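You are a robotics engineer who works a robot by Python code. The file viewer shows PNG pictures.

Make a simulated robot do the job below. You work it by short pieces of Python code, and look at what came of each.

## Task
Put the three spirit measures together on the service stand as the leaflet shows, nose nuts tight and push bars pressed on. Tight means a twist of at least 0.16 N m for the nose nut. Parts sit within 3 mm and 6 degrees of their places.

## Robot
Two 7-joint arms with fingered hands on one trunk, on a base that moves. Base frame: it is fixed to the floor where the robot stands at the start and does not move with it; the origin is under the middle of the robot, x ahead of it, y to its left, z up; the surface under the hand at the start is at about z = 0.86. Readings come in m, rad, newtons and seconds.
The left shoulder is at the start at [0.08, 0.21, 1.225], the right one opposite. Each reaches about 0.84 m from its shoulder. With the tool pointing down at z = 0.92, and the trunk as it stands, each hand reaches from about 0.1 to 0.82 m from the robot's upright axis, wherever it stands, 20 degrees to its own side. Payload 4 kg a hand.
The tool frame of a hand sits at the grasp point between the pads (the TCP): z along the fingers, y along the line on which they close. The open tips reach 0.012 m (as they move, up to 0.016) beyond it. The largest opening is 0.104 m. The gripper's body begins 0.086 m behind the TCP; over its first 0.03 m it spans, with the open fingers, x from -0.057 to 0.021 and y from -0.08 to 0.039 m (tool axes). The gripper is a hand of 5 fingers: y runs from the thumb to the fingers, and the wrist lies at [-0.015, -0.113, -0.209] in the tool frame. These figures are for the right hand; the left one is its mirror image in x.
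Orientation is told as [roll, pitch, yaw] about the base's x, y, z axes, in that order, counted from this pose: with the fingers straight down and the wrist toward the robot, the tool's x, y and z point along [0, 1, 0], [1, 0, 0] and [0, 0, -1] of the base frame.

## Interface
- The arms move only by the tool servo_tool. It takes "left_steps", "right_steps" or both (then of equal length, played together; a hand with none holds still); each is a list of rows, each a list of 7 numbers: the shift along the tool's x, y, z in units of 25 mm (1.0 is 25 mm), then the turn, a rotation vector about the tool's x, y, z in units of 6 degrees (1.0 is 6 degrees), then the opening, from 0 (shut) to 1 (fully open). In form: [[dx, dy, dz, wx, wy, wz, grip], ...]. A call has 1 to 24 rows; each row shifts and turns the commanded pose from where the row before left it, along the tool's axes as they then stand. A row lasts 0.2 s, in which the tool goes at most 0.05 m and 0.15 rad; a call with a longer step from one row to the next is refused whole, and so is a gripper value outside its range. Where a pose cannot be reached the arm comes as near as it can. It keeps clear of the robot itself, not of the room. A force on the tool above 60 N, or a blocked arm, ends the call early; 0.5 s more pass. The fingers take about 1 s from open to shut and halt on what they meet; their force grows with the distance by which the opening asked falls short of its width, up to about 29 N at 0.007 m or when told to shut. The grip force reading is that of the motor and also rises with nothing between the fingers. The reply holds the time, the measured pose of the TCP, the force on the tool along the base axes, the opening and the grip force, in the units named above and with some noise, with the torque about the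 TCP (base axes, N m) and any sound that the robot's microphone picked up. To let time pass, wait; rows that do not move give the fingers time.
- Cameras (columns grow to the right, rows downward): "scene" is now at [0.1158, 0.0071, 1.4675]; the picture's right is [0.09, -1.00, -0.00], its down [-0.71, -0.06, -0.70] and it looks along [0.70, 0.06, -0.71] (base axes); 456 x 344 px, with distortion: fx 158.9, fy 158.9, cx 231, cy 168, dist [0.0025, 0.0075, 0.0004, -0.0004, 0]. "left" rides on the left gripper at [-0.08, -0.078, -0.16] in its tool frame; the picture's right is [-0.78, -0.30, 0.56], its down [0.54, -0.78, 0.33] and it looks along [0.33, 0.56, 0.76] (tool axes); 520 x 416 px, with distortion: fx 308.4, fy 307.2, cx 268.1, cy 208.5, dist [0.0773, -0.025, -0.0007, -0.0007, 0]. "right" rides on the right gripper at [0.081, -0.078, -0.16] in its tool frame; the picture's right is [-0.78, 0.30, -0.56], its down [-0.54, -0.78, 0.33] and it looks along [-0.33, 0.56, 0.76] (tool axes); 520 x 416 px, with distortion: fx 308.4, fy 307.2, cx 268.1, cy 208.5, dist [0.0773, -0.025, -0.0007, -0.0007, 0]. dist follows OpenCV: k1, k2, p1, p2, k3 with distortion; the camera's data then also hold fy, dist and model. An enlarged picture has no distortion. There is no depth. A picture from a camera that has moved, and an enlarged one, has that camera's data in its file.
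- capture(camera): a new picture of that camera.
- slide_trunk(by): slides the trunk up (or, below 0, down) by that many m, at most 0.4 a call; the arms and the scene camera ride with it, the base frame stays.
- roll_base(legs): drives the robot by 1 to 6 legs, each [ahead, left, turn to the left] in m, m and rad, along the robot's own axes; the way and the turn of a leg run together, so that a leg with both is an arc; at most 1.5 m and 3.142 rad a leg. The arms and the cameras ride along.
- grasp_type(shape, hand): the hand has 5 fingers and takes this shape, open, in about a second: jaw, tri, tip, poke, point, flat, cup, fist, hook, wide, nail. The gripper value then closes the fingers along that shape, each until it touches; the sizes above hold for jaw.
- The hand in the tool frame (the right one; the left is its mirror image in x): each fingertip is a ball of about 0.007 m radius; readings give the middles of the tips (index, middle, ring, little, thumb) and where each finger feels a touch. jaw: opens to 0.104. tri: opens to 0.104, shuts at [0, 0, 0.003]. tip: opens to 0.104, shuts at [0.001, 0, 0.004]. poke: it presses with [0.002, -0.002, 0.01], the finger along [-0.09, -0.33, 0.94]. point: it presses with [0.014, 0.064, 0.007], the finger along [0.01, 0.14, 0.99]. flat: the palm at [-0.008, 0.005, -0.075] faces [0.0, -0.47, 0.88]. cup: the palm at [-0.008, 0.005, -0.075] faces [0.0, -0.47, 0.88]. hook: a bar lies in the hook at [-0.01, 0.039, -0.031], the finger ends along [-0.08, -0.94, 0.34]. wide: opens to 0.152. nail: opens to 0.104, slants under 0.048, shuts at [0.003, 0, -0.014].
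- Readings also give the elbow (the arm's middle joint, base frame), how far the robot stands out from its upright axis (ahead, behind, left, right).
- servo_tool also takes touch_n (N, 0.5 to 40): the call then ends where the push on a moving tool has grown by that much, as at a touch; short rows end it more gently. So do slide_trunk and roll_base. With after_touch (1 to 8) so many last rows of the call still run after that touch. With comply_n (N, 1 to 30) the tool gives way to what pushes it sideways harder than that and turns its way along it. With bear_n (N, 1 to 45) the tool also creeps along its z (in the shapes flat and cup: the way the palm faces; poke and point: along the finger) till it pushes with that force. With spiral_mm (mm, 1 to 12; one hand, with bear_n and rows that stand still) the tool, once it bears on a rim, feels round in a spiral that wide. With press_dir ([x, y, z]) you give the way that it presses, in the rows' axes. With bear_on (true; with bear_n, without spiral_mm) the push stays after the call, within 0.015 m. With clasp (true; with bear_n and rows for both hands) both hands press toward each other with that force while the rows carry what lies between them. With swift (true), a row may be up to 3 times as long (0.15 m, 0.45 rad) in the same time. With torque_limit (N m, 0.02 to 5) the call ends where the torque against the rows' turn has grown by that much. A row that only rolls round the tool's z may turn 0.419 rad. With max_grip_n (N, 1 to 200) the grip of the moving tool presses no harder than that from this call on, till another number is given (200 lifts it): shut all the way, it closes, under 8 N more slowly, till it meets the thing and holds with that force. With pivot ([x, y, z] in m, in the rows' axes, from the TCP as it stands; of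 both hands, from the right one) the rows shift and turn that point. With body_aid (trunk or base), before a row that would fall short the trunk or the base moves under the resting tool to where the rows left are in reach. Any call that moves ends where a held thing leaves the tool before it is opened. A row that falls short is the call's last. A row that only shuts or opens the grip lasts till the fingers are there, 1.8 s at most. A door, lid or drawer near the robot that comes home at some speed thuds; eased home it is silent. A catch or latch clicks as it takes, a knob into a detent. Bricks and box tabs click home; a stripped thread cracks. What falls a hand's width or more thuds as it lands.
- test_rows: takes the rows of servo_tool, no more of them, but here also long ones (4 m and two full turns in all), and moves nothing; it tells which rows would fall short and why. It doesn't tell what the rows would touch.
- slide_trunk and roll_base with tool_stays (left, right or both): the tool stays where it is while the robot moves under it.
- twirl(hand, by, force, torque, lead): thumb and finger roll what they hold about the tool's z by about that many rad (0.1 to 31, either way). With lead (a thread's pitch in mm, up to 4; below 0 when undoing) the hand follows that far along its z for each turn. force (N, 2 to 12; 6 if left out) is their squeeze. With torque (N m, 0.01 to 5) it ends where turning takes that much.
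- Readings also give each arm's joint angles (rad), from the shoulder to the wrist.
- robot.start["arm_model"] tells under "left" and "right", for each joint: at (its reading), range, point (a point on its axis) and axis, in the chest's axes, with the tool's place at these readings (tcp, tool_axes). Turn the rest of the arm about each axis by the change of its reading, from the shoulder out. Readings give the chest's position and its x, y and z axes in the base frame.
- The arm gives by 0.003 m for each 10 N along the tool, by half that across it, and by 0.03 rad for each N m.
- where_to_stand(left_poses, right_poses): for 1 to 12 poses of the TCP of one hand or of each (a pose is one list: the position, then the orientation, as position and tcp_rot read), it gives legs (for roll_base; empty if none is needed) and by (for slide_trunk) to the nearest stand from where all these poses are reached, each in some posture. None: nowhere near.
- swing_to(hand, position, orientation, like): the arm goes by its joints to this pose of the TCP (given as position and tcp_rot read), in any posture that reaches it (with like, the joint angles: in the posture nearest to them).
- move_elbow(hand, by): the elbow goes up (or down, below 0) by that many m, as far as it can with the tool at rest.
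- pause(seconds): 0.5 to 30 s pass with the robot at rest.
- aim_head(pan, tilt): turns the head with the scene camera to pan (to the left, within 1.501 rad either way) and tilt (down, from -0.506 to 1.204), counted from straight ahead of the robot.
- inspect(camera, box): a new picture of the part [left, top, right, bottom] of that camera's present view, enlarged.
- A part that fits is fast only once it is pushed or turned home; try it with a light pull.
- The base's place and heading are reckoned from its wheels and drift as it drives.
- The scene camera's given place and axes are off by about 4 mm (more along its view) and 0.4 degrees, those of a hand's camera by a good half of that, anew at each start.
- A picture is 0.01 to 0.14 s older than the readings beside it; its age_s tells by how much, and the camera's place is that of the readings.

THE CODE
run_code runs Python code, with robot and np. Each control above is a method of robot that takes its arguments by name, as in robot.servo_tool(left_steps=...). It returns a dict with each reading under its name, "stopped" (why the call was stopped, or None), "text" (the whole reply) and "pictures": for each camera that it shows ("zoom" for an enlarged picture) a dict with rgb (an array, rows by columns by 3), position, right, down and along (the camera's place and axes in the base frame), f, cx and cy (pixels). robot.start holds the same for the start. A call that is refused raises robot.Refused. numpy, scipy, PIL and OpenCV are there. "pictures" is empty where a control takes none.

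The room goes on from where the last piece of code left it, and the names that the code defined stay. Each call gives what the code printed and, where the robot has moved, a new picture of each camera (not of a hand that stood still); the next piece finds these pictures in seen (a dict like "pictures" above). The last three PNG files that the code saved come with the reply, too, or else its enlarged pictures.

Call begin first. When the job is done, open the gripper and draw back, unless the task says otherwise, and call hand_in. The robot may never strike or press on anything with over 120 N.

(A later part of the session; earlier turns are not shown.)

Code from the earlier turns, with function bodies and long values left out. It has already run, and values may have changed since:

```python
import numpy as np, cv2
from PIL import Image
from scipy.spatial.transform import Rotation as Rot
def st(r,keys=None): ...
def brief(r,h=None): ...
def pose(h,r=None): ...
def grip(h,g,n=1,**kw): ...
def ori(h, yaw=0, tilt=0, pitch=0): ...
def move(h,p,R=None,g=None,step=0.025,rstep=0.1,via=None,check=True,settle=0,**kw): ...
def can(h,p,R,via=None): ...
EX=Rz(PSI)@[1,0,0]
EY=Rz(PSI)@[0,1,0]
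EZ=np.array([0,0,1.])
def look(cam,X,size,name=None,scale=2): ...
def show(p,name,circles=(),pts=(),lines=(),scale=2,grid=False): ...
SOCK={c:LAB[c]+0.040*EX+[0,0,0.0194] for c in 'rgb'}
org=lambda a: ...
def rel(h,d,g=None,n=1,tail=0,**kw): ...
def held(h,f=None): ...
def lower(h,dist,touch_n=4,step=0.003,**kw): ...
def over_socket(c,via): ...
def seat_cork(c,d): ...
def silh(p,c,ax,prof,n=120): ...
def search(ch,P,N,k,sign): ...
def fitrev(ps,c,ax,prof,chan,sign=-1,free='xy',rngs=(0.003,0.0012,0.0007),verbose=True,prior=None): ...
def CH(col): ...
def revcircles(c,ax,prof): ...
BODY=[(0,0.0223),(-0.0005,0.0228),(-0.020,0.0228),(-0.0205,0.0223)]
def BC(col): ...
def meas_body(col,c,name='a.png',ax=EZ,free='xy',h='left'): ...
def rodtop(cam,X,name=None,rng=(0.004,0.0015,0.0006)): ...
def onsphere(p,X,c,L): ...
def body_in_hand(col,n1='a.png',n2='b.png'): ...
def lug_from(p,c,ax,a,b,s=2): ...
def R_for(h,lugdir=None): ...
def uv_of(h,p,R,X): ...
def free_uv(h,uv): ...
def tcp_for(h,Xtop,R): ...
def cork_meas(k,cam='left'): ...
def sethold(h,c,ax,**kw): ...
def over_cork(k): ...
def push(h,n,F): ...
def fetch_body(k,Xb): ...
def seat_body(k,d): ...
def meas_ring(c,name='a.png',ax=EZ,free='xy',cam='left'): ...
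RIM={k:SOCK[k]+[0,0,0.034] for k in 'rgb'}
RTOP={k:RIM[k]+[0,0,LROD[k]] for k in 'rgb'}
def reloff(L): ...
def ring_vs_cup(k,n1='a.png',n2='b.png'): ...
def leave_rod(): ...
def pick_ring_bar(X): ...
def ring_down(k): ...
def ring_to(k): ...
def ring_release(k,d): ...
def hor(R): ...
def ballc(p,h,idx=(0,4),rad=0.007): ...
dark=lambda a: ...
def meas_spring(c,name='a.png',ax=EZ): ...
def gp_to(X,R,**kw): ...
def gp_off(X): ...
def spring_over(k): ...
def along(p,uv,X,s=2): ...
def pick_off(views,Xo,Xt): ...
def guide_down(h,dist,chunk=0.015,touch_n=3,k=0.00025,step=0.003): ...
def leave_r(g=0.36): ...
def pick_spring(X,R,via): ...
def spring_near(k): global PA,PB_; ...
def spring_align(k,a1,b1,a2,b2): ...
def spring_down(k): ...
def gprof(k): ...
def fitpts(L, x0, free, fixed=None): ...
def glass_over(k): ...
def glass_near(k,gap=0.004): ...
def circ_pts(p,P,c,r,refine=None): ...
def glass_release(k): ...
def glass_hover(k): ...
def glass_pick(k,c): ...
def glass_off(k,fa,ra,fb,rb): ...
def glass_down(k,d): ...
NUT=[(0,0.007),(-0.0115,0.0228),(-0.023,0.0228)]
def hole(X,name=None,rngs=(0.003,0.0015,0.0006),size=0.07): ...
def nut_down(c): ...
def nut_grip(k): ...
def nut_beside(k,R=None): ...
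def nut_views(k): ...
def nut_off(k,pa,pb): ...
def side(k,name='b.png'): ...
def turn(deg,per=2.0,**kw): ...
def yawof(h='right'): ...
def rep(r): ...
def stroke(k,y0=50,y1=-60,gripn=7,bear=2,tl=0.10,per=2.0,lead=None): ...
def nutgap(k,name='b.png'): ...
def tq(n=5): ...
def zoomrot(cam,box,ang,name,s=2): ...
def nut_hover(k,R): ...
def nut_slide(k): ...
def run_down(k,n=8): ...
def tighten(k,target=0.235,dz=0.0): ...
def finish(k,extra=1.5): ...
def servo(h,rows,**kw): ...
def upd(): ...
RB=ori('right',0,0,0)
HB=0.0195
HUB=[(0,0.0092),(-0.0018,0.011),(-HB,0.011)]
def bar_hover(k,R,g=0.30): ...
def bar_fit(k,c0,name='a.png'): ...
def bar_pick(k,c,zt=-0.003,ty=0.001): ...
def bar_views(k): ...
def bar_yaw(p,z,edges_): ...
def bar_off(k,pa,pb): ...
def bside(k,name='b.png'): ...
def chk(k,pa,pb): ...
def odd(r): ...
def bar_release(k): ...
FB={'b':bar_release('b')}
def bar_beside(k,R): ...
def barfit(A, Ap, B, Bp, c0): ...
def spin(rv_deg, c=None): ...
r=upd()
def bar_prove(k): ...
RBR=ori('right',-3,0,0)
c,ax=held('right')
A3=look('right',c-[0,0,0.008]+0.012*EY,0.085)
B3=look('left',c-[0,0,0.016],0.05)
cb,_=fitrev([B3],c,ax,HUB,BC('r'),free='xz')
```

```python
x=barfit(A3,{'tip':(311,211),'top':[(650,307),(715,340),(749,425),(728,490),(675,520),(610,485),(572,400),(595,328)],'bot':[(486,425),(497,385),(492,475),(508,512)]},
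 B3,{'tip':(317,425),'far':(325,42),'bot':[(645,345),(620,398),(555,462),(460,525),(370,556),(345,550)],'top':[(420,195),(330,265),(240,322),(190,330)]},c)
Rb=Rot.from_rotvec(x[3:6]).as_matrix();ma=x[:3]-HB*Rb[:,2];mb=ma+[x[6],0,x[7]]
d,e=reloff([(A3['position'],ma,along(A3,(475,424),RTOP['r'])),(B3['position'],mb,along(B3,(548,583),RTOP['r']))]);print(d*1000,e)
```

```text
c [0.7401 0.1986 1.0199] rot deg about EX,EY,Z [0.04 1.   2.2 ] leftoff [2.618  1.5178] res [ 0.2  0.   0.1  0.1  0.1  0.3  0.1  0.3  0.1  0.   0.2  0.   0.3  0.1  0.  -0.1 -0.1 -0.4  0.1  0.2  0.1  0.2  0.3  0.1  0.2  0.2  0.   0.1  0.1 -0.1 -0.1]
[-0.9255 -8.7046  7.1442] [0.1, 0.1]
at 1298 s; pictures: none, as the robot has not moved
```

```python
sethold('right',x[:3],EZ)
spin(-3.2*EZ-0.7*EY)
sethold('right',held('right')[0],EZ)
rel('right',[-d[0]-0.0002,-d[1],-(d[2]-0.003)],n=4,tail=2)
b,a,cb,ca=bside('r')
```

```text
rev [0.7442 0.207  1.0165] ax [0.    0.003 1.   ] inl 84 / 104
rev [0.7419 0.2072 1.0163] ax [0.    0.003 1.   ] inl 60 / 76
at 1300 s; pictures: scene, right, b.png, a.png
```

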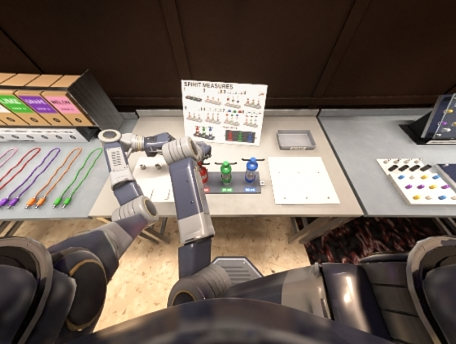

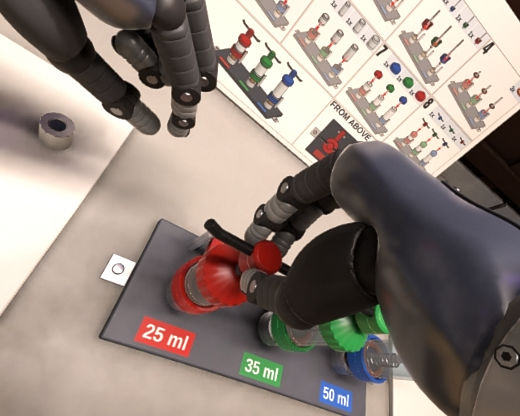

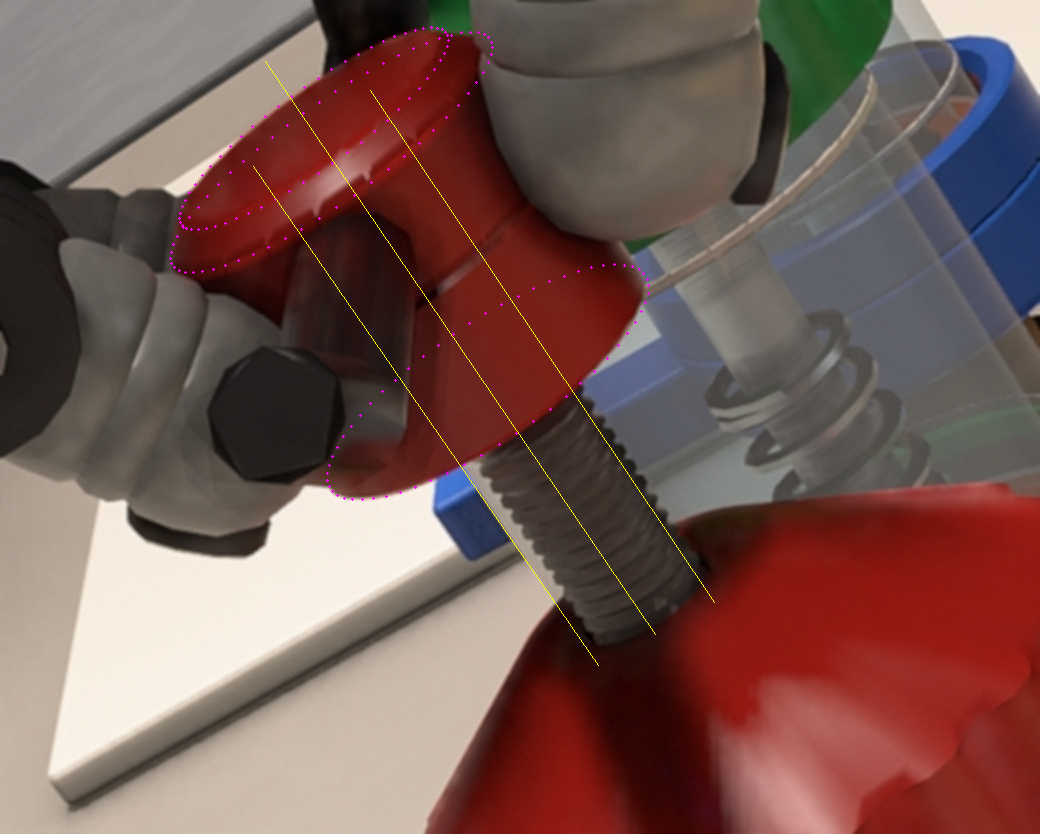

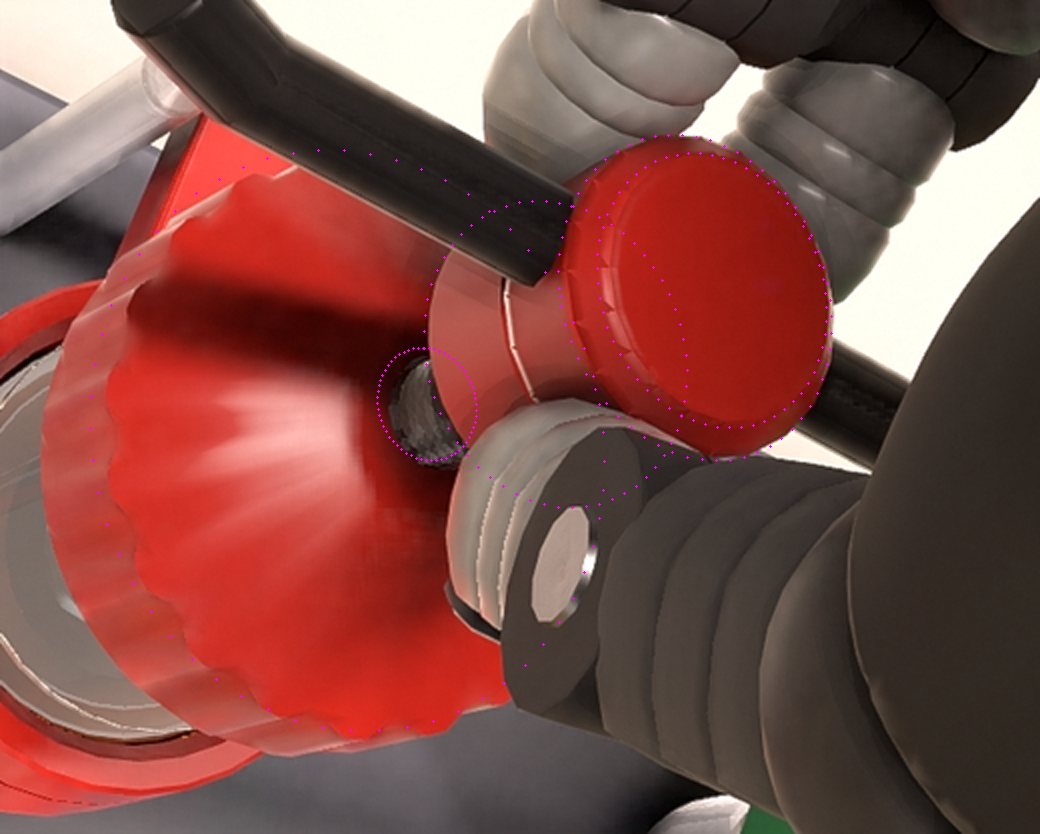

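```python
d=chk('r',(436,411),(634,595))
rel('right',[-d[0]*0.8,-d[1]*0.8,0],n=1,tail=1)
r=lower('right',0.016,2.5,step=0.001)
r=upd();print(r['right_mean force'],r['right_wrist_torque'])
b,a,cb,ca=bside('r')
```

```text
mouth - nut hole [ 0.4822  0.2561 17.744 ] [0.27, 0.27]
HEARD snap
lowered 11.4 of 16.0 mm stop: stopped in row 16 (right hand): the force on the tool changed by as much as was asked; the commanded pose now lies on the row's line, as far along as the tool got F [0.8, 0.3, 1.7] z 1.0017 []
[-0.03, 0.13, 2.14] [0.01, 0.01, 0.01]
rev [0.7433 0.2064 1.0045] ax [-0.001  0.002  1.   ] inl 78 / 104
rev [0.7405 0.2063 1.0038] ax [-0.001  0.002  1.   ] inl 68 / 82
at 1305 s; pictures: scene, right, b.png, a.png
```

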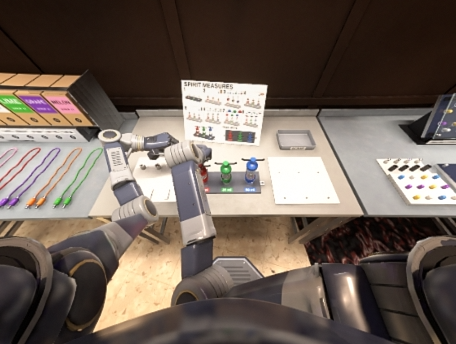

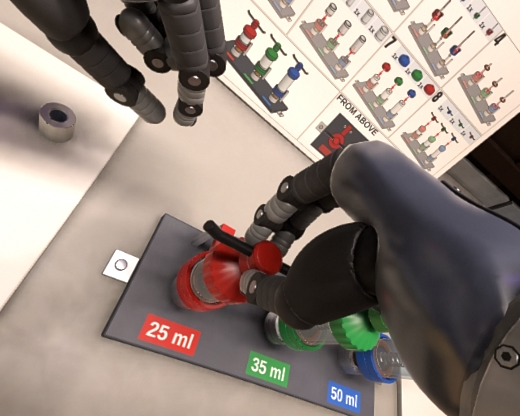

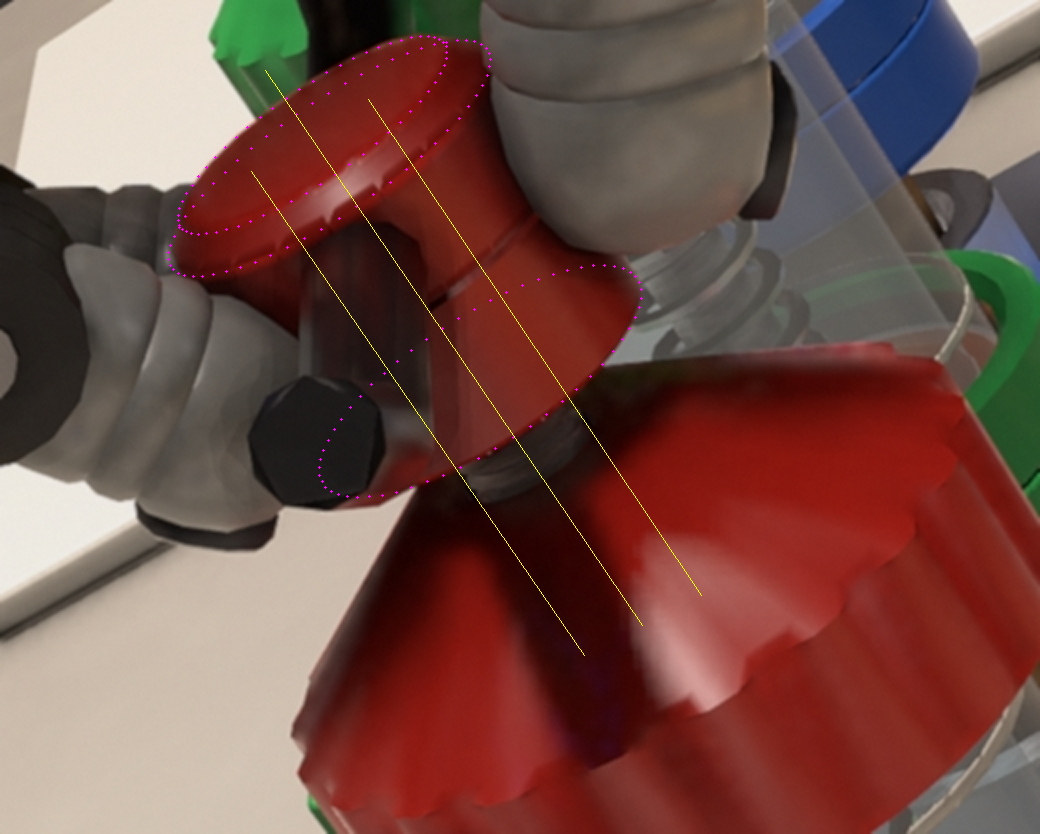

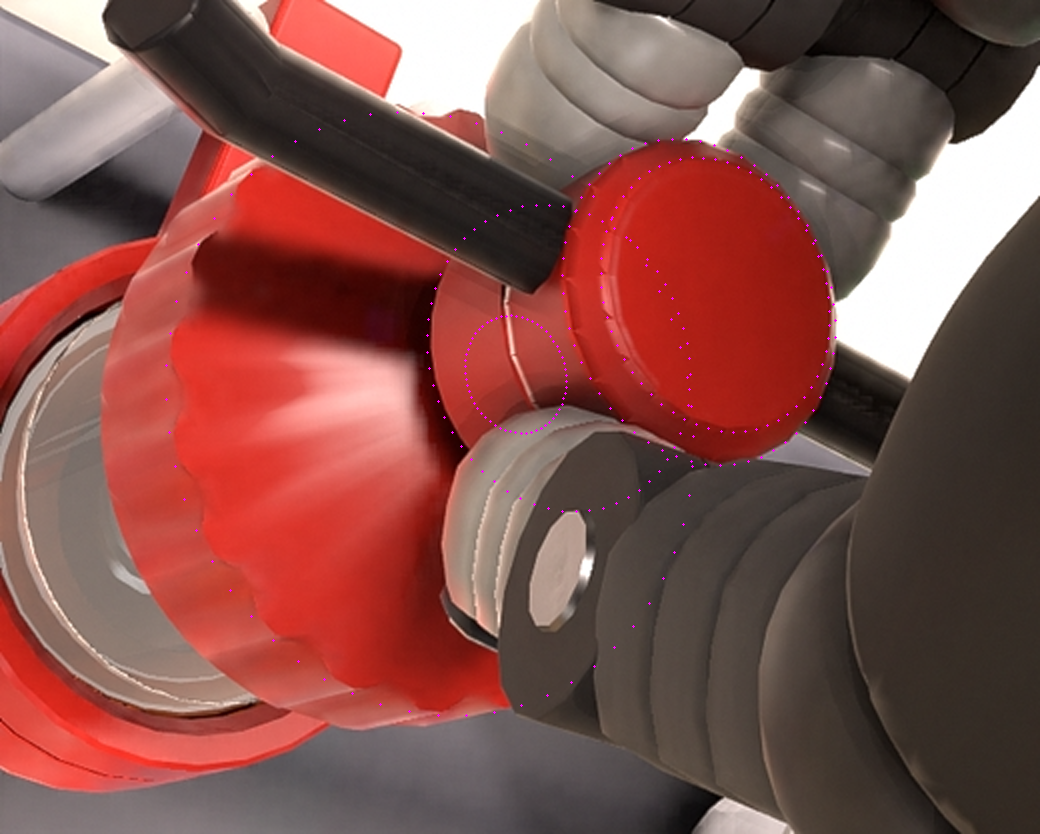

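```python
bar_prove('r')
FB['r']=bar_release('r')
move('right',[0.80,0.03,1.12],ori('right',0,0,0),via=[([0.742,0.205,1.10],None)],step=0.025);upd()
F1=look('right',RIM['g']+[0,0,0.05],0.30,'a.png')
```

```text
press 2.7000000000000357 [-0.14, -0.05, 8.32] None
0 0.9985 [-0.31, 0.05, 7.72]
1 0.9988 [0.26, -0.12, 5.89]
2 0.9988 [0.24, 0.19, 5.86]
3 0.999 [0.0, 0.14, 3.59]
4 0.9992 [0.13, -0.2, 2.1]
5 0.9992 [0.0, 0.16, 2.63]
6 0.9988 [-0.05, 0.03, 0.06]
7 0.9989 [-0.01, -0.12, -0.33]
8 1.0003 [0.08, -0.3, -1.06]
9 1.0011 [-0.06, -0.12, -1.05]
rev [0.7427 0.2064 1.0065] ax [-0.  0.  1.] inl 64 / 87
rev [0.7411 0.2046 1.0042] ax [-0.  0.  1.] inl 76 / 81
[0.06, -0.04, -1.01]
at 1326 s; pictures: scene, right, b.png, c.png, a.png
```

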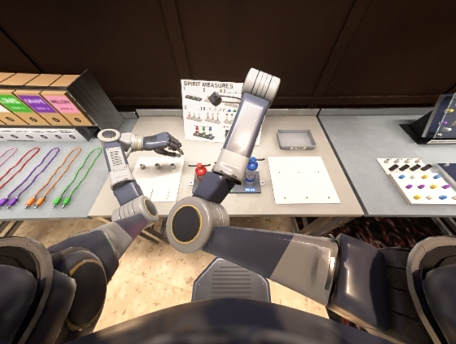

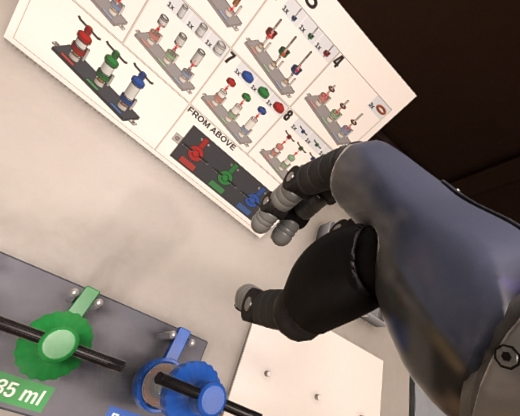

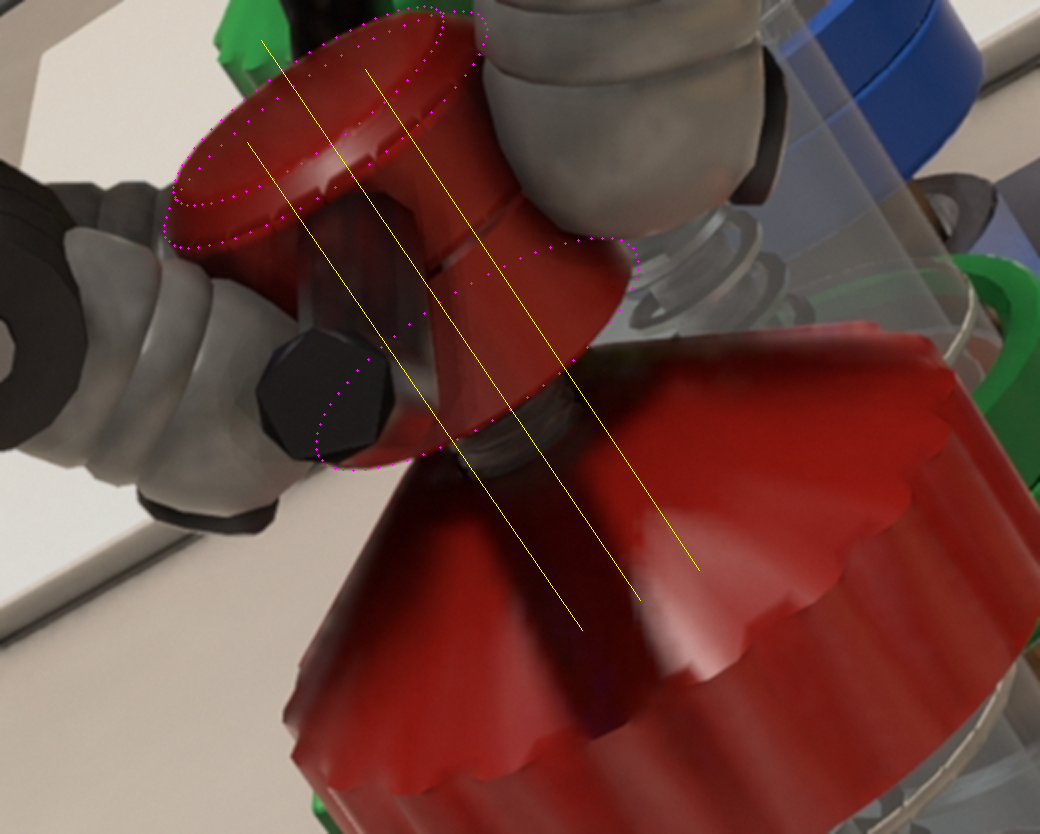

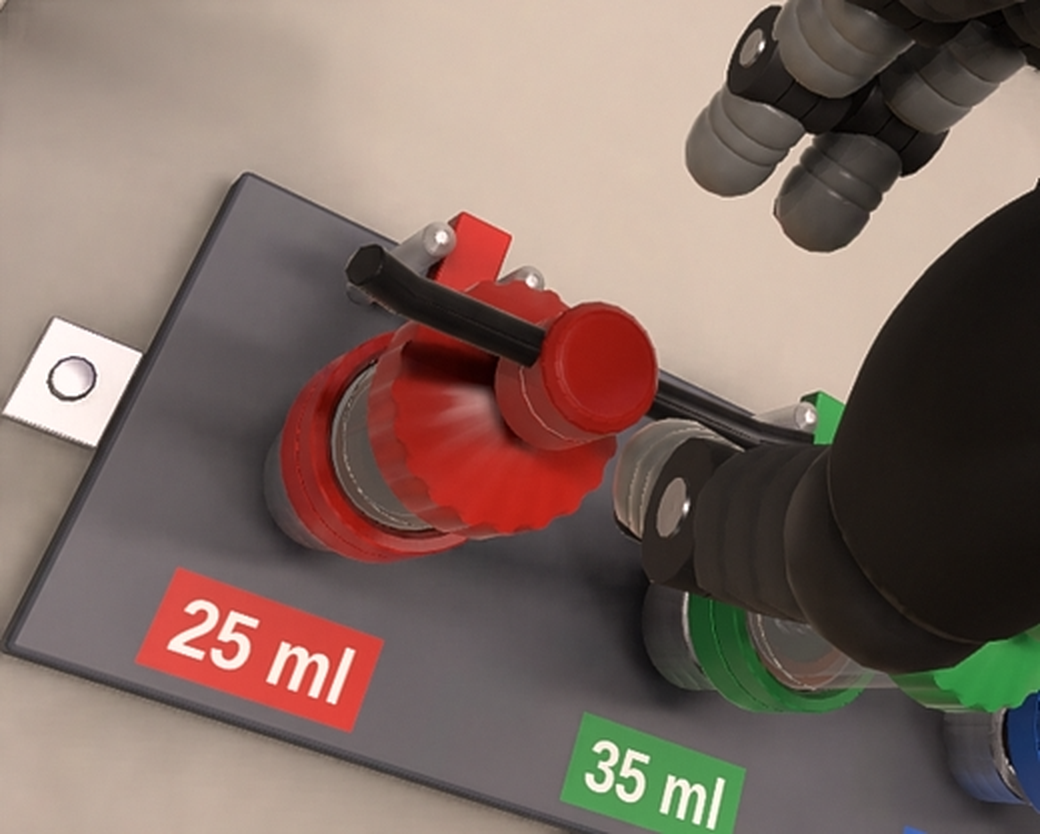

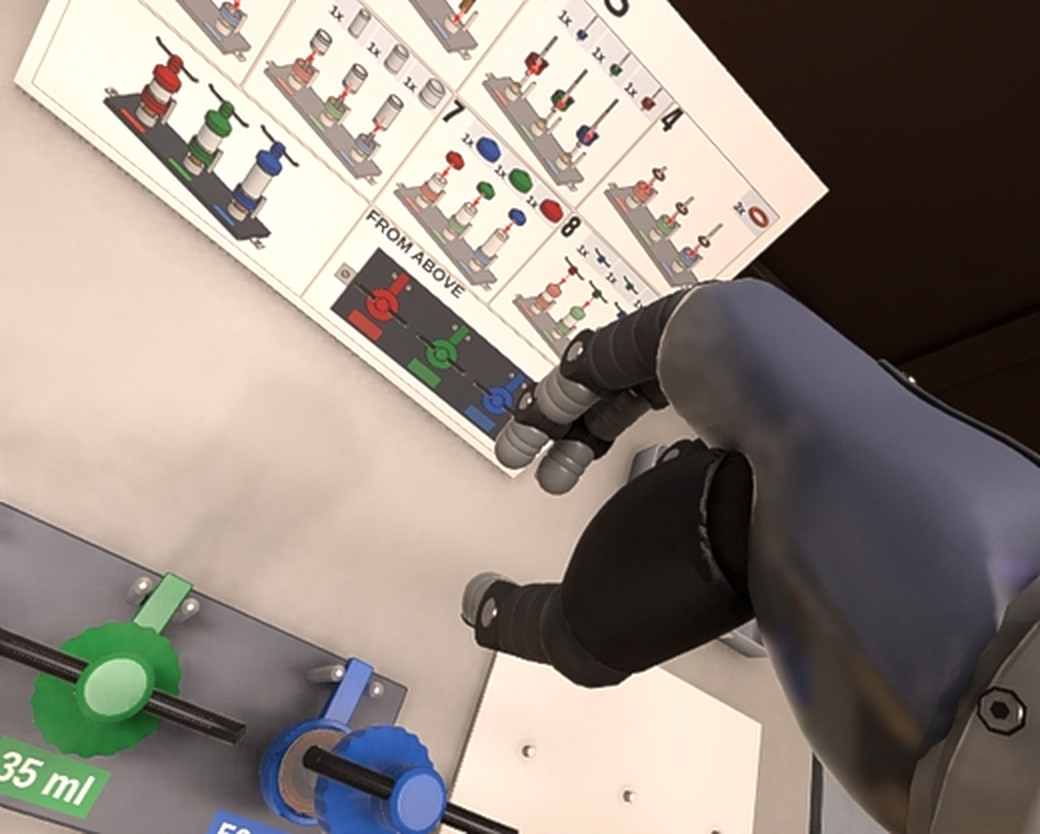

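```python
TV={}
for k in 'bgr':
    tg=np.r_[(RIM[k]+0.055*EX-0.075*EY)[:2],1.10]
    move('right',tg,RB,step=0.025);upd()
    TV[k]=look('right',RIM[k]+[0,0,0.07]+0.008*EX,0.11)
for k,n in zip('rgb','abc'):
    zt=RTOP[k][2]+0.009
    show(TV[k],n+'.png',lines=[(np.r_[RIM[k][:2],zt-0.006]-0.05*EY,np.r_[RIM[k][:2],zt-0.006]+0.05*EY),(np.r_[RIM[k][:2],0.914],np.r_[RIM[k][:2],0.914]+0.07*EX)])
```

```text
at 1332 s; pictures: scene, right, a.png, b.png, c.png
```

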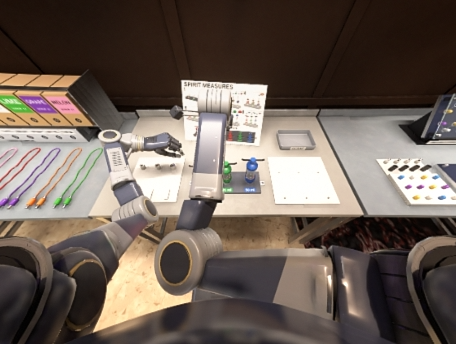

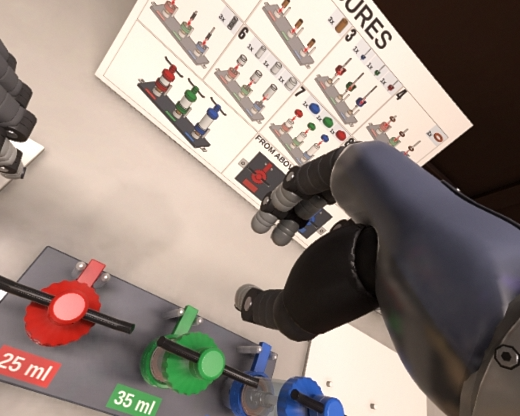

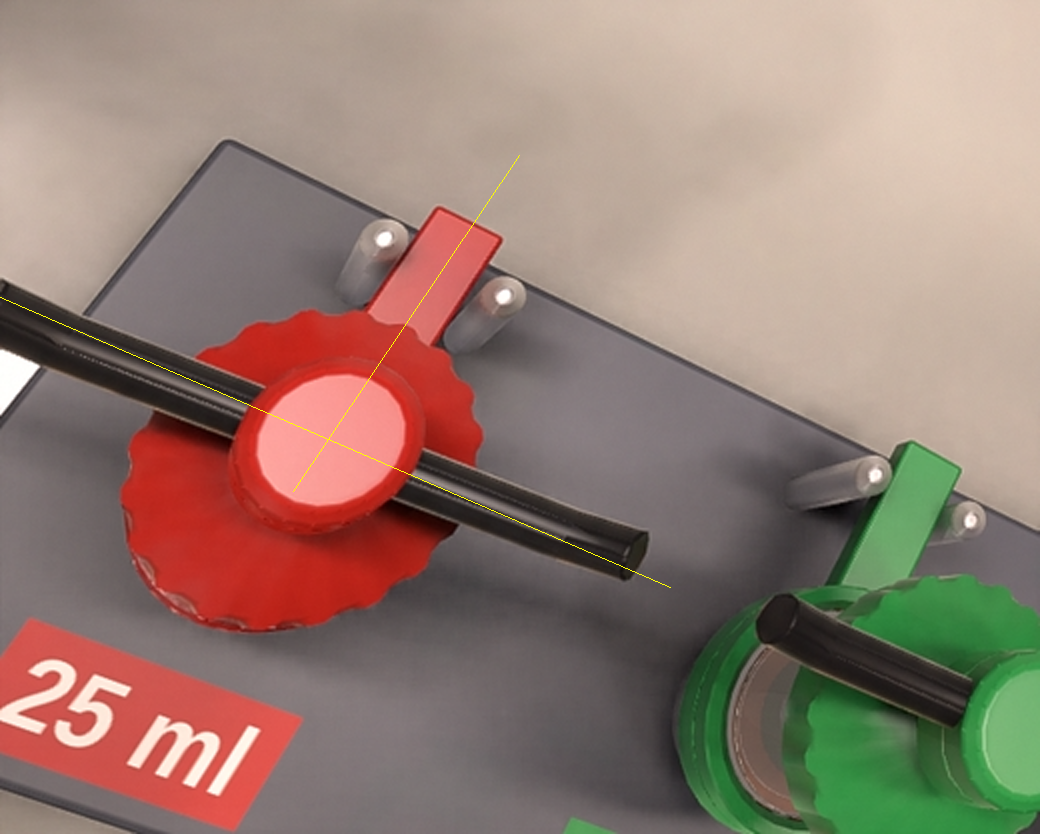

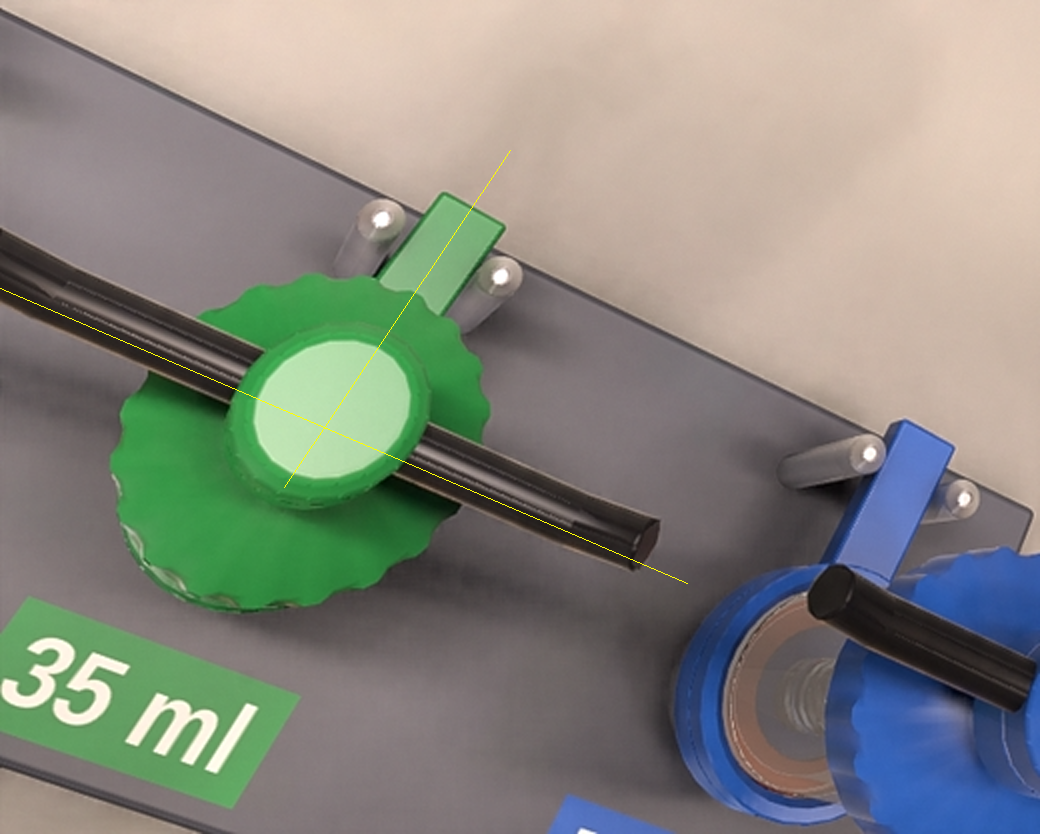

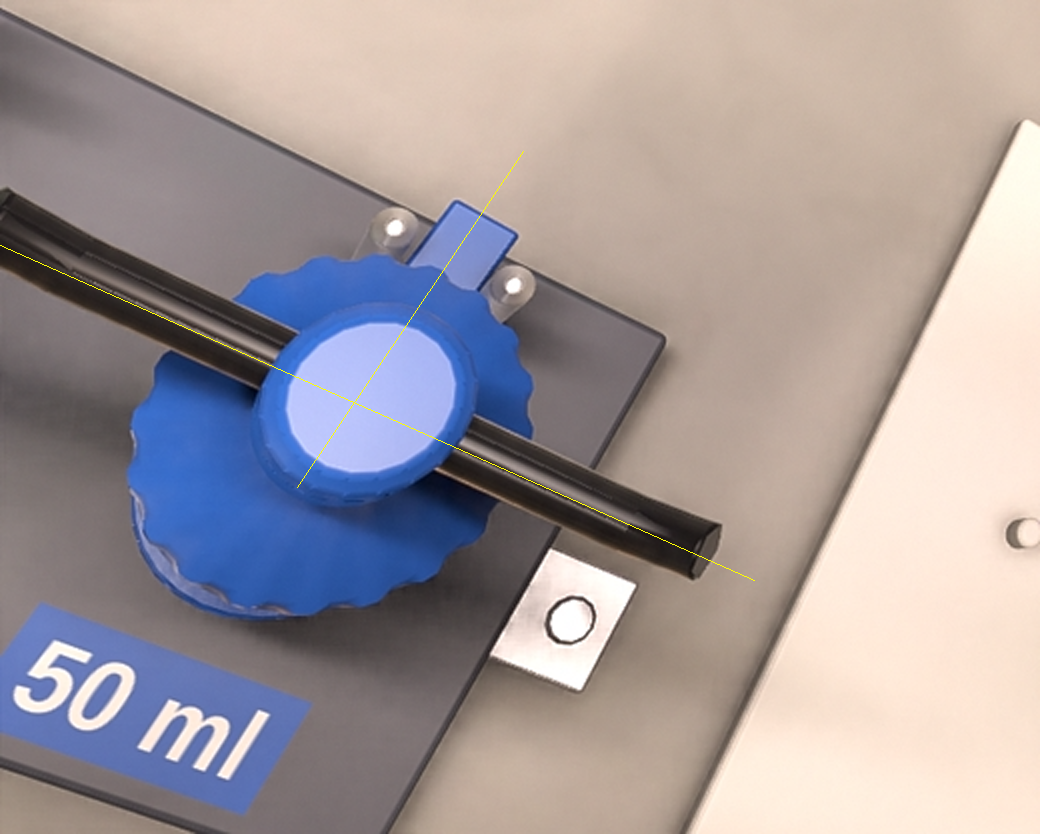

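```python
RF=ori('right',30,0,30)
print(RF@np.array([0.081,-0.078,-0.16]),RF@np.array([-0.33,0.56,0.76]))
tg=np.array([0.61,0.03,0.985])
via=[([0.66,0.08,1.11],RB),([0.61,0.03,1.06],RF)]
print(can('right',tg,RF,via=via))
```

```text
[-0.168   0.0106  0.0996] [ 0.9232  0.0692 -0.3782]
(True, 'every row is in reach')
at 1332 s; pictures: scene
```

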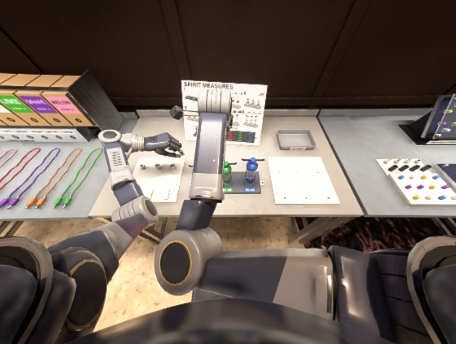

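```python
tg=np.array([0.61,-0.04,0.985])
via=[([0.66,0.06,1.11],RB),([0.61,-0.04,1.07],RF)]
print(can('right',tg,RF,via=via))
r=move('right',tg,RF,via=via,step=0.02);r=upd();print(r['right_elbow'])
FA=look('right',RIM['g']+[0,0,0.03],0.24,'a.png')
FS={k:look('right',SOCK[k]+[0,0,0.012],0.06) for k in 'rgb'}
ims=[]
for k in 'rgb':
    p=FS[k]
    c,_=fitrev([p],RIM[k],EZ,BODY,BC(k),free='yz');print(k,(c-RIM[k])*1000)
    ims.append(show(p,None,circles=revcircles(c,EZ,BODY[1:3])+[(c-[0,0,0.034],0.0165)],scale=1))
Image.fromarray(np.hstack(ims)).save('b.png')
```

```text
(True, 'every row is in reach')
[0.3315, 0.1424, 1.1007]
rev [0.7421 0.2062 0.9263] ax [0. 0. 1.] inl 70 / 92
r [0.     0.4124 1.3155]
rev [0.7333 0.1026 0.9258] ax [0. 0. 1.] inl 86 / 92
g [0.     1.4897 0.7828]
rev [ 0.7244 -0.0017  0.9254] ax [0. 0. 1.] inl 68 / 72
b [0.     1.7672 0.3748]
at 1337 s; pictures: scene, right, a.png, b.png
```

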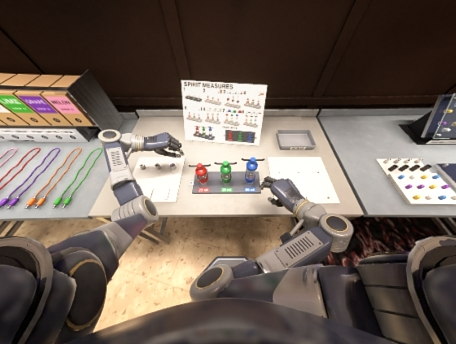

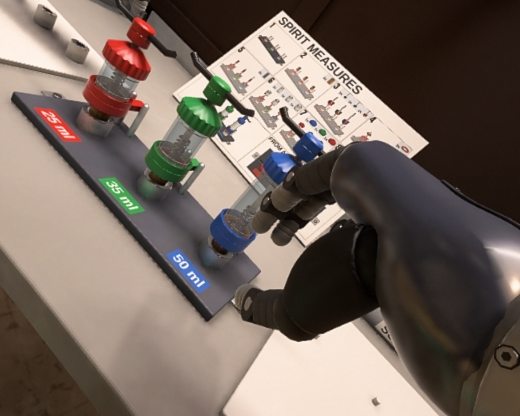

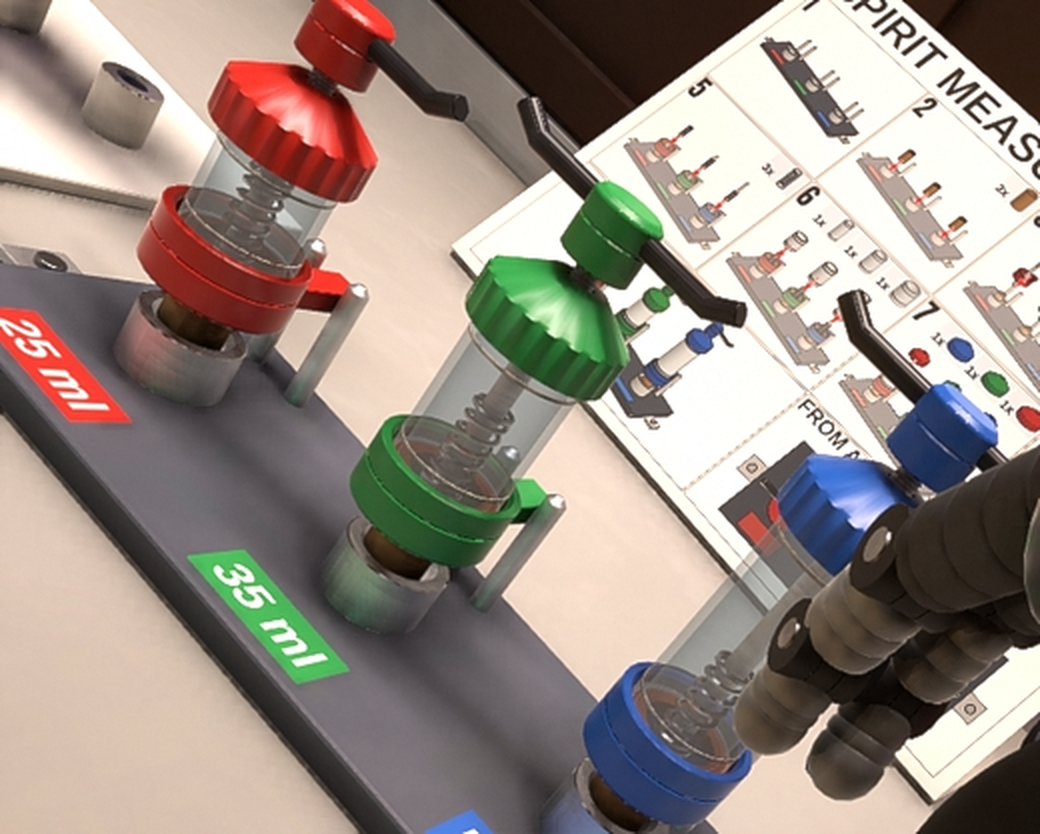

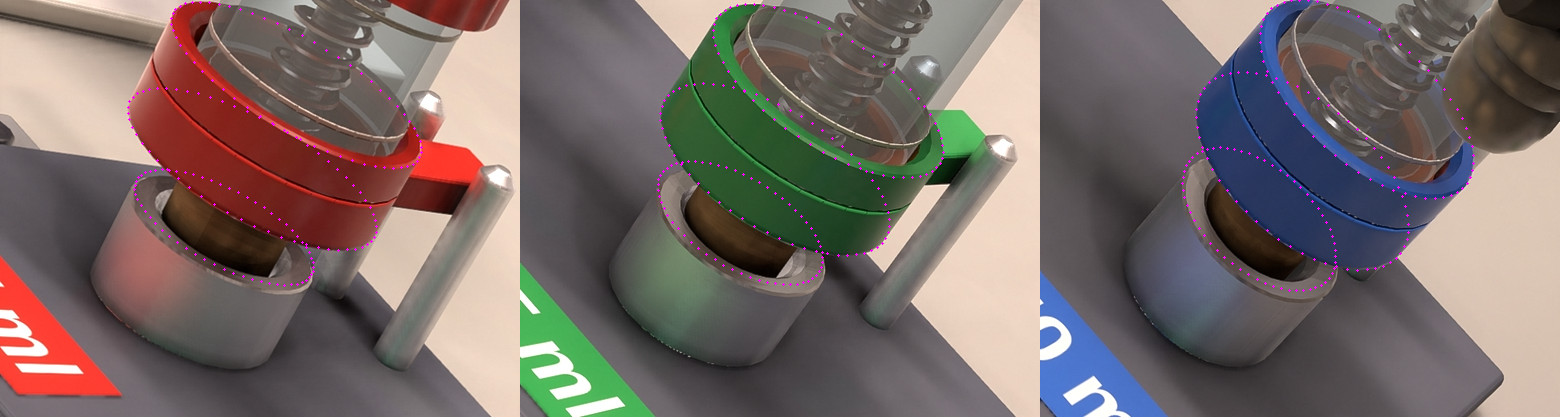

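```python
def hts(p):
    n,_=fitrev([p],np.r_[RIM['r'][:2],0.9795],EZ,NUT,BC('r'),free='xz',verbose=False);return n
now=look('left',cb-[0,0,0.020],0.05)
Image.fromarray(np.hstack([b['rgb'],now['rgb']])).resize((1560,624),Image.BICUBIC).save('a.png')
g0=cv2.cvtColor(b['rgb'],cv2.COLOR_RGB2GRAY).astype(np.float32);g1=cv2.cvtColor(now['rgb'],cv2.COLOR_RGB2GRAY).astype(np.float32)
def shift(box):
    x0,y0,x1,y1=box;T_=cv2.Laplacian(cv2.GaussianBlur(g0,(0,0),1.5),cv2.CV_32F)[y0:y1,x0:x1]
    m=cv2.matchTemplate(cv2.Laplacian(cv2.GaussianBlur(g1,(0,0),1.5),cv2.CV_32F),T_,cv2.TM_CCOEFF_NORMED);_,v,_,l=cv2.minMaxLoc(m);return (l[0]-x0,l[1]-y0,round(v,2))
print('red nut',shift((135,300,230,400)),shift((400,160,490,215)),'background',shift((430,10,500,100)),shift((440,110,510,160)),'px/mm',b['f']/np.linalg.norm(cb-b['position'])/1000)
L=look('left',RIM['r']+[0,0,0.02],0.14,'b.png')
```

```text
red nut (15, -5, 0.72) (19, -6, 0.54) background (19, -5, 0.96) (-32, -87, 0.5) px/mm 7.661048794336462
at 1337 s; pictures: a.png, b.png
```

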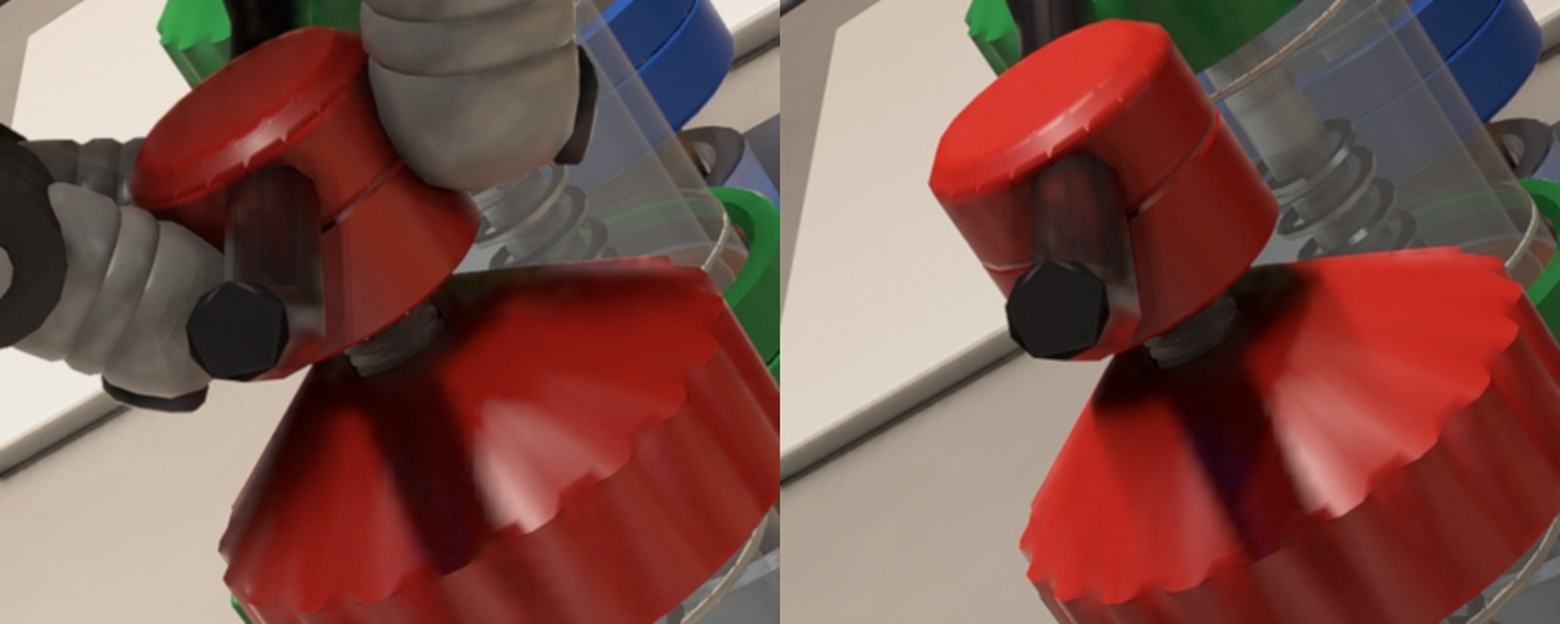

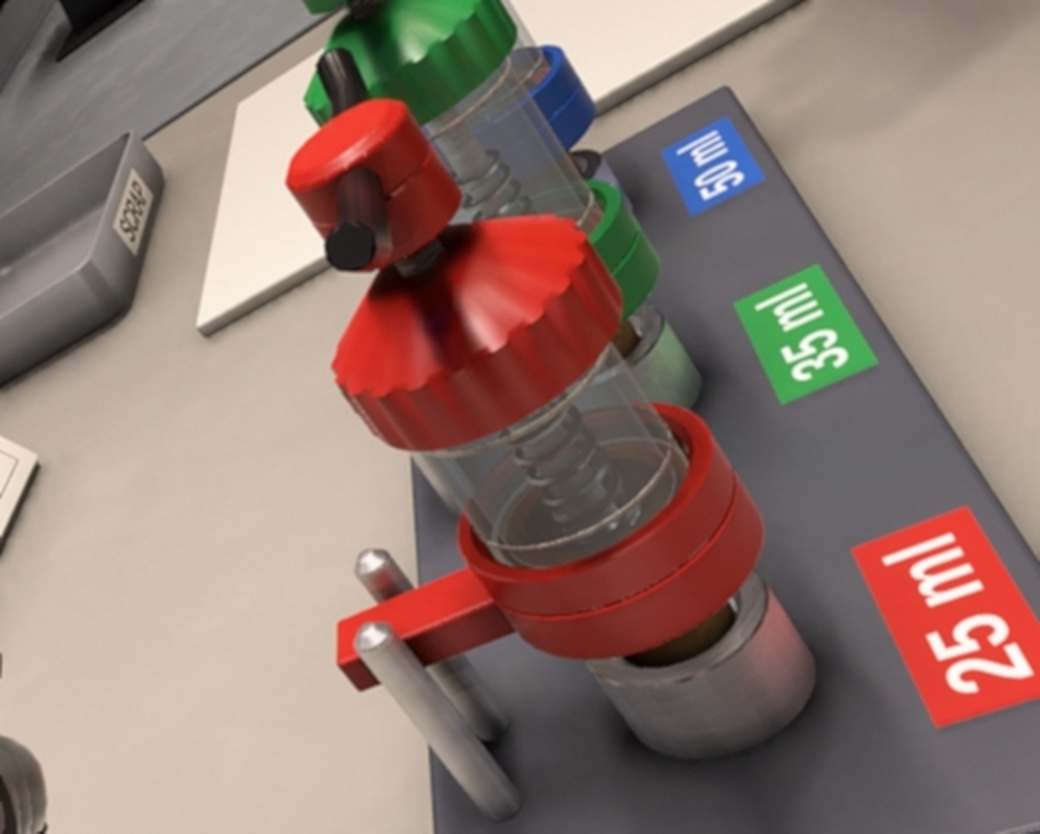

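```python
p0,Ra=pose('left')
r=move('left',[0.70,0.40,1.06],Ra,via=[([0.81,0.37,1.04],Ra)],step=0.02)
grip('left',1.0)
p0,Ra=pose('right')
r=move('right',[0.57,-0.20,1.06],Ra,via=[([0.59,-0.07,1.03],Ra)],step=0.02)
r=grip('right',1.0);r=odd(robot.pause(seconds=3));st(r);brief(r)
look('scene',RIM['g']+[0,0,0.04],0.36,'a.png')
q=robot.inspect(camera='scene',box=[60,60,400,260])['pictures']['zoom'];show(q,'b.png')
```

```text
left p=[0.6995 0.3992 1.0601] rpy=[-0.005 -0.612 -1.443] F=[-0.9, 0.1, -0.8] T=[0.01, 0.03, 0.01] w=0.0999 gf=0.0
right p=[ 0.5684 -0.2001  1.0605] rpy=[ 0.006 -0.512  0.44 ] F=[-0.2, -0.4, -0.1] T=[0.01, -0.02, 0.01] w=0.0963 gf=0.1
  left_mean force: [-0.09, -0.07, -0.09]
  right_mean force: [0.13, 0.0, -0.01]
at 1352 s; pictures: scene, right, left, a.png, b.png
```

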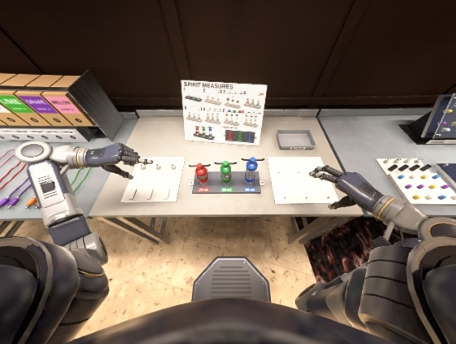

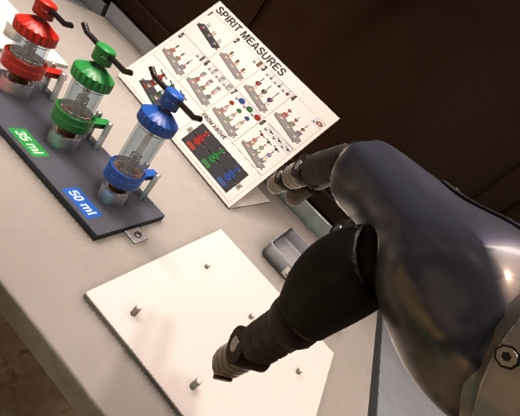

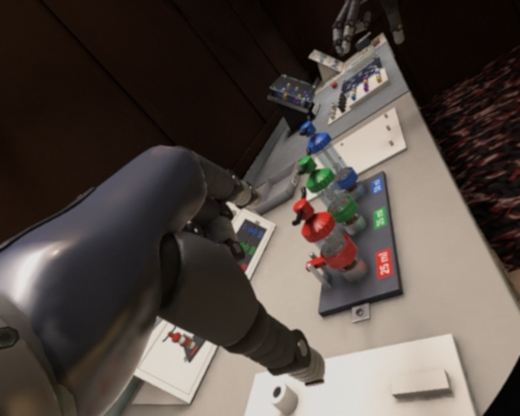

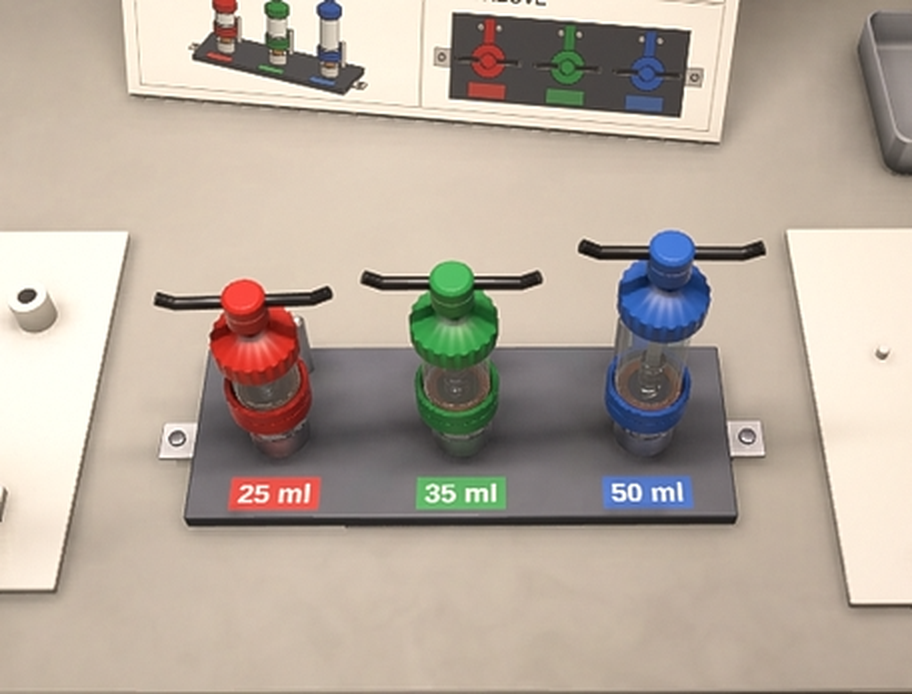

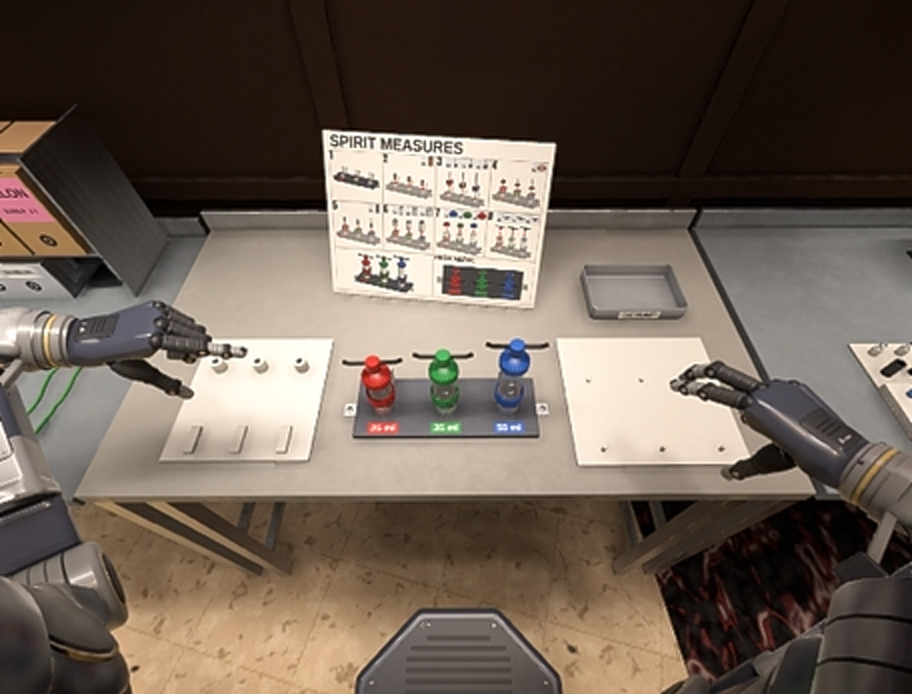

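Request:
hand_in()

```text
Handed in.
```

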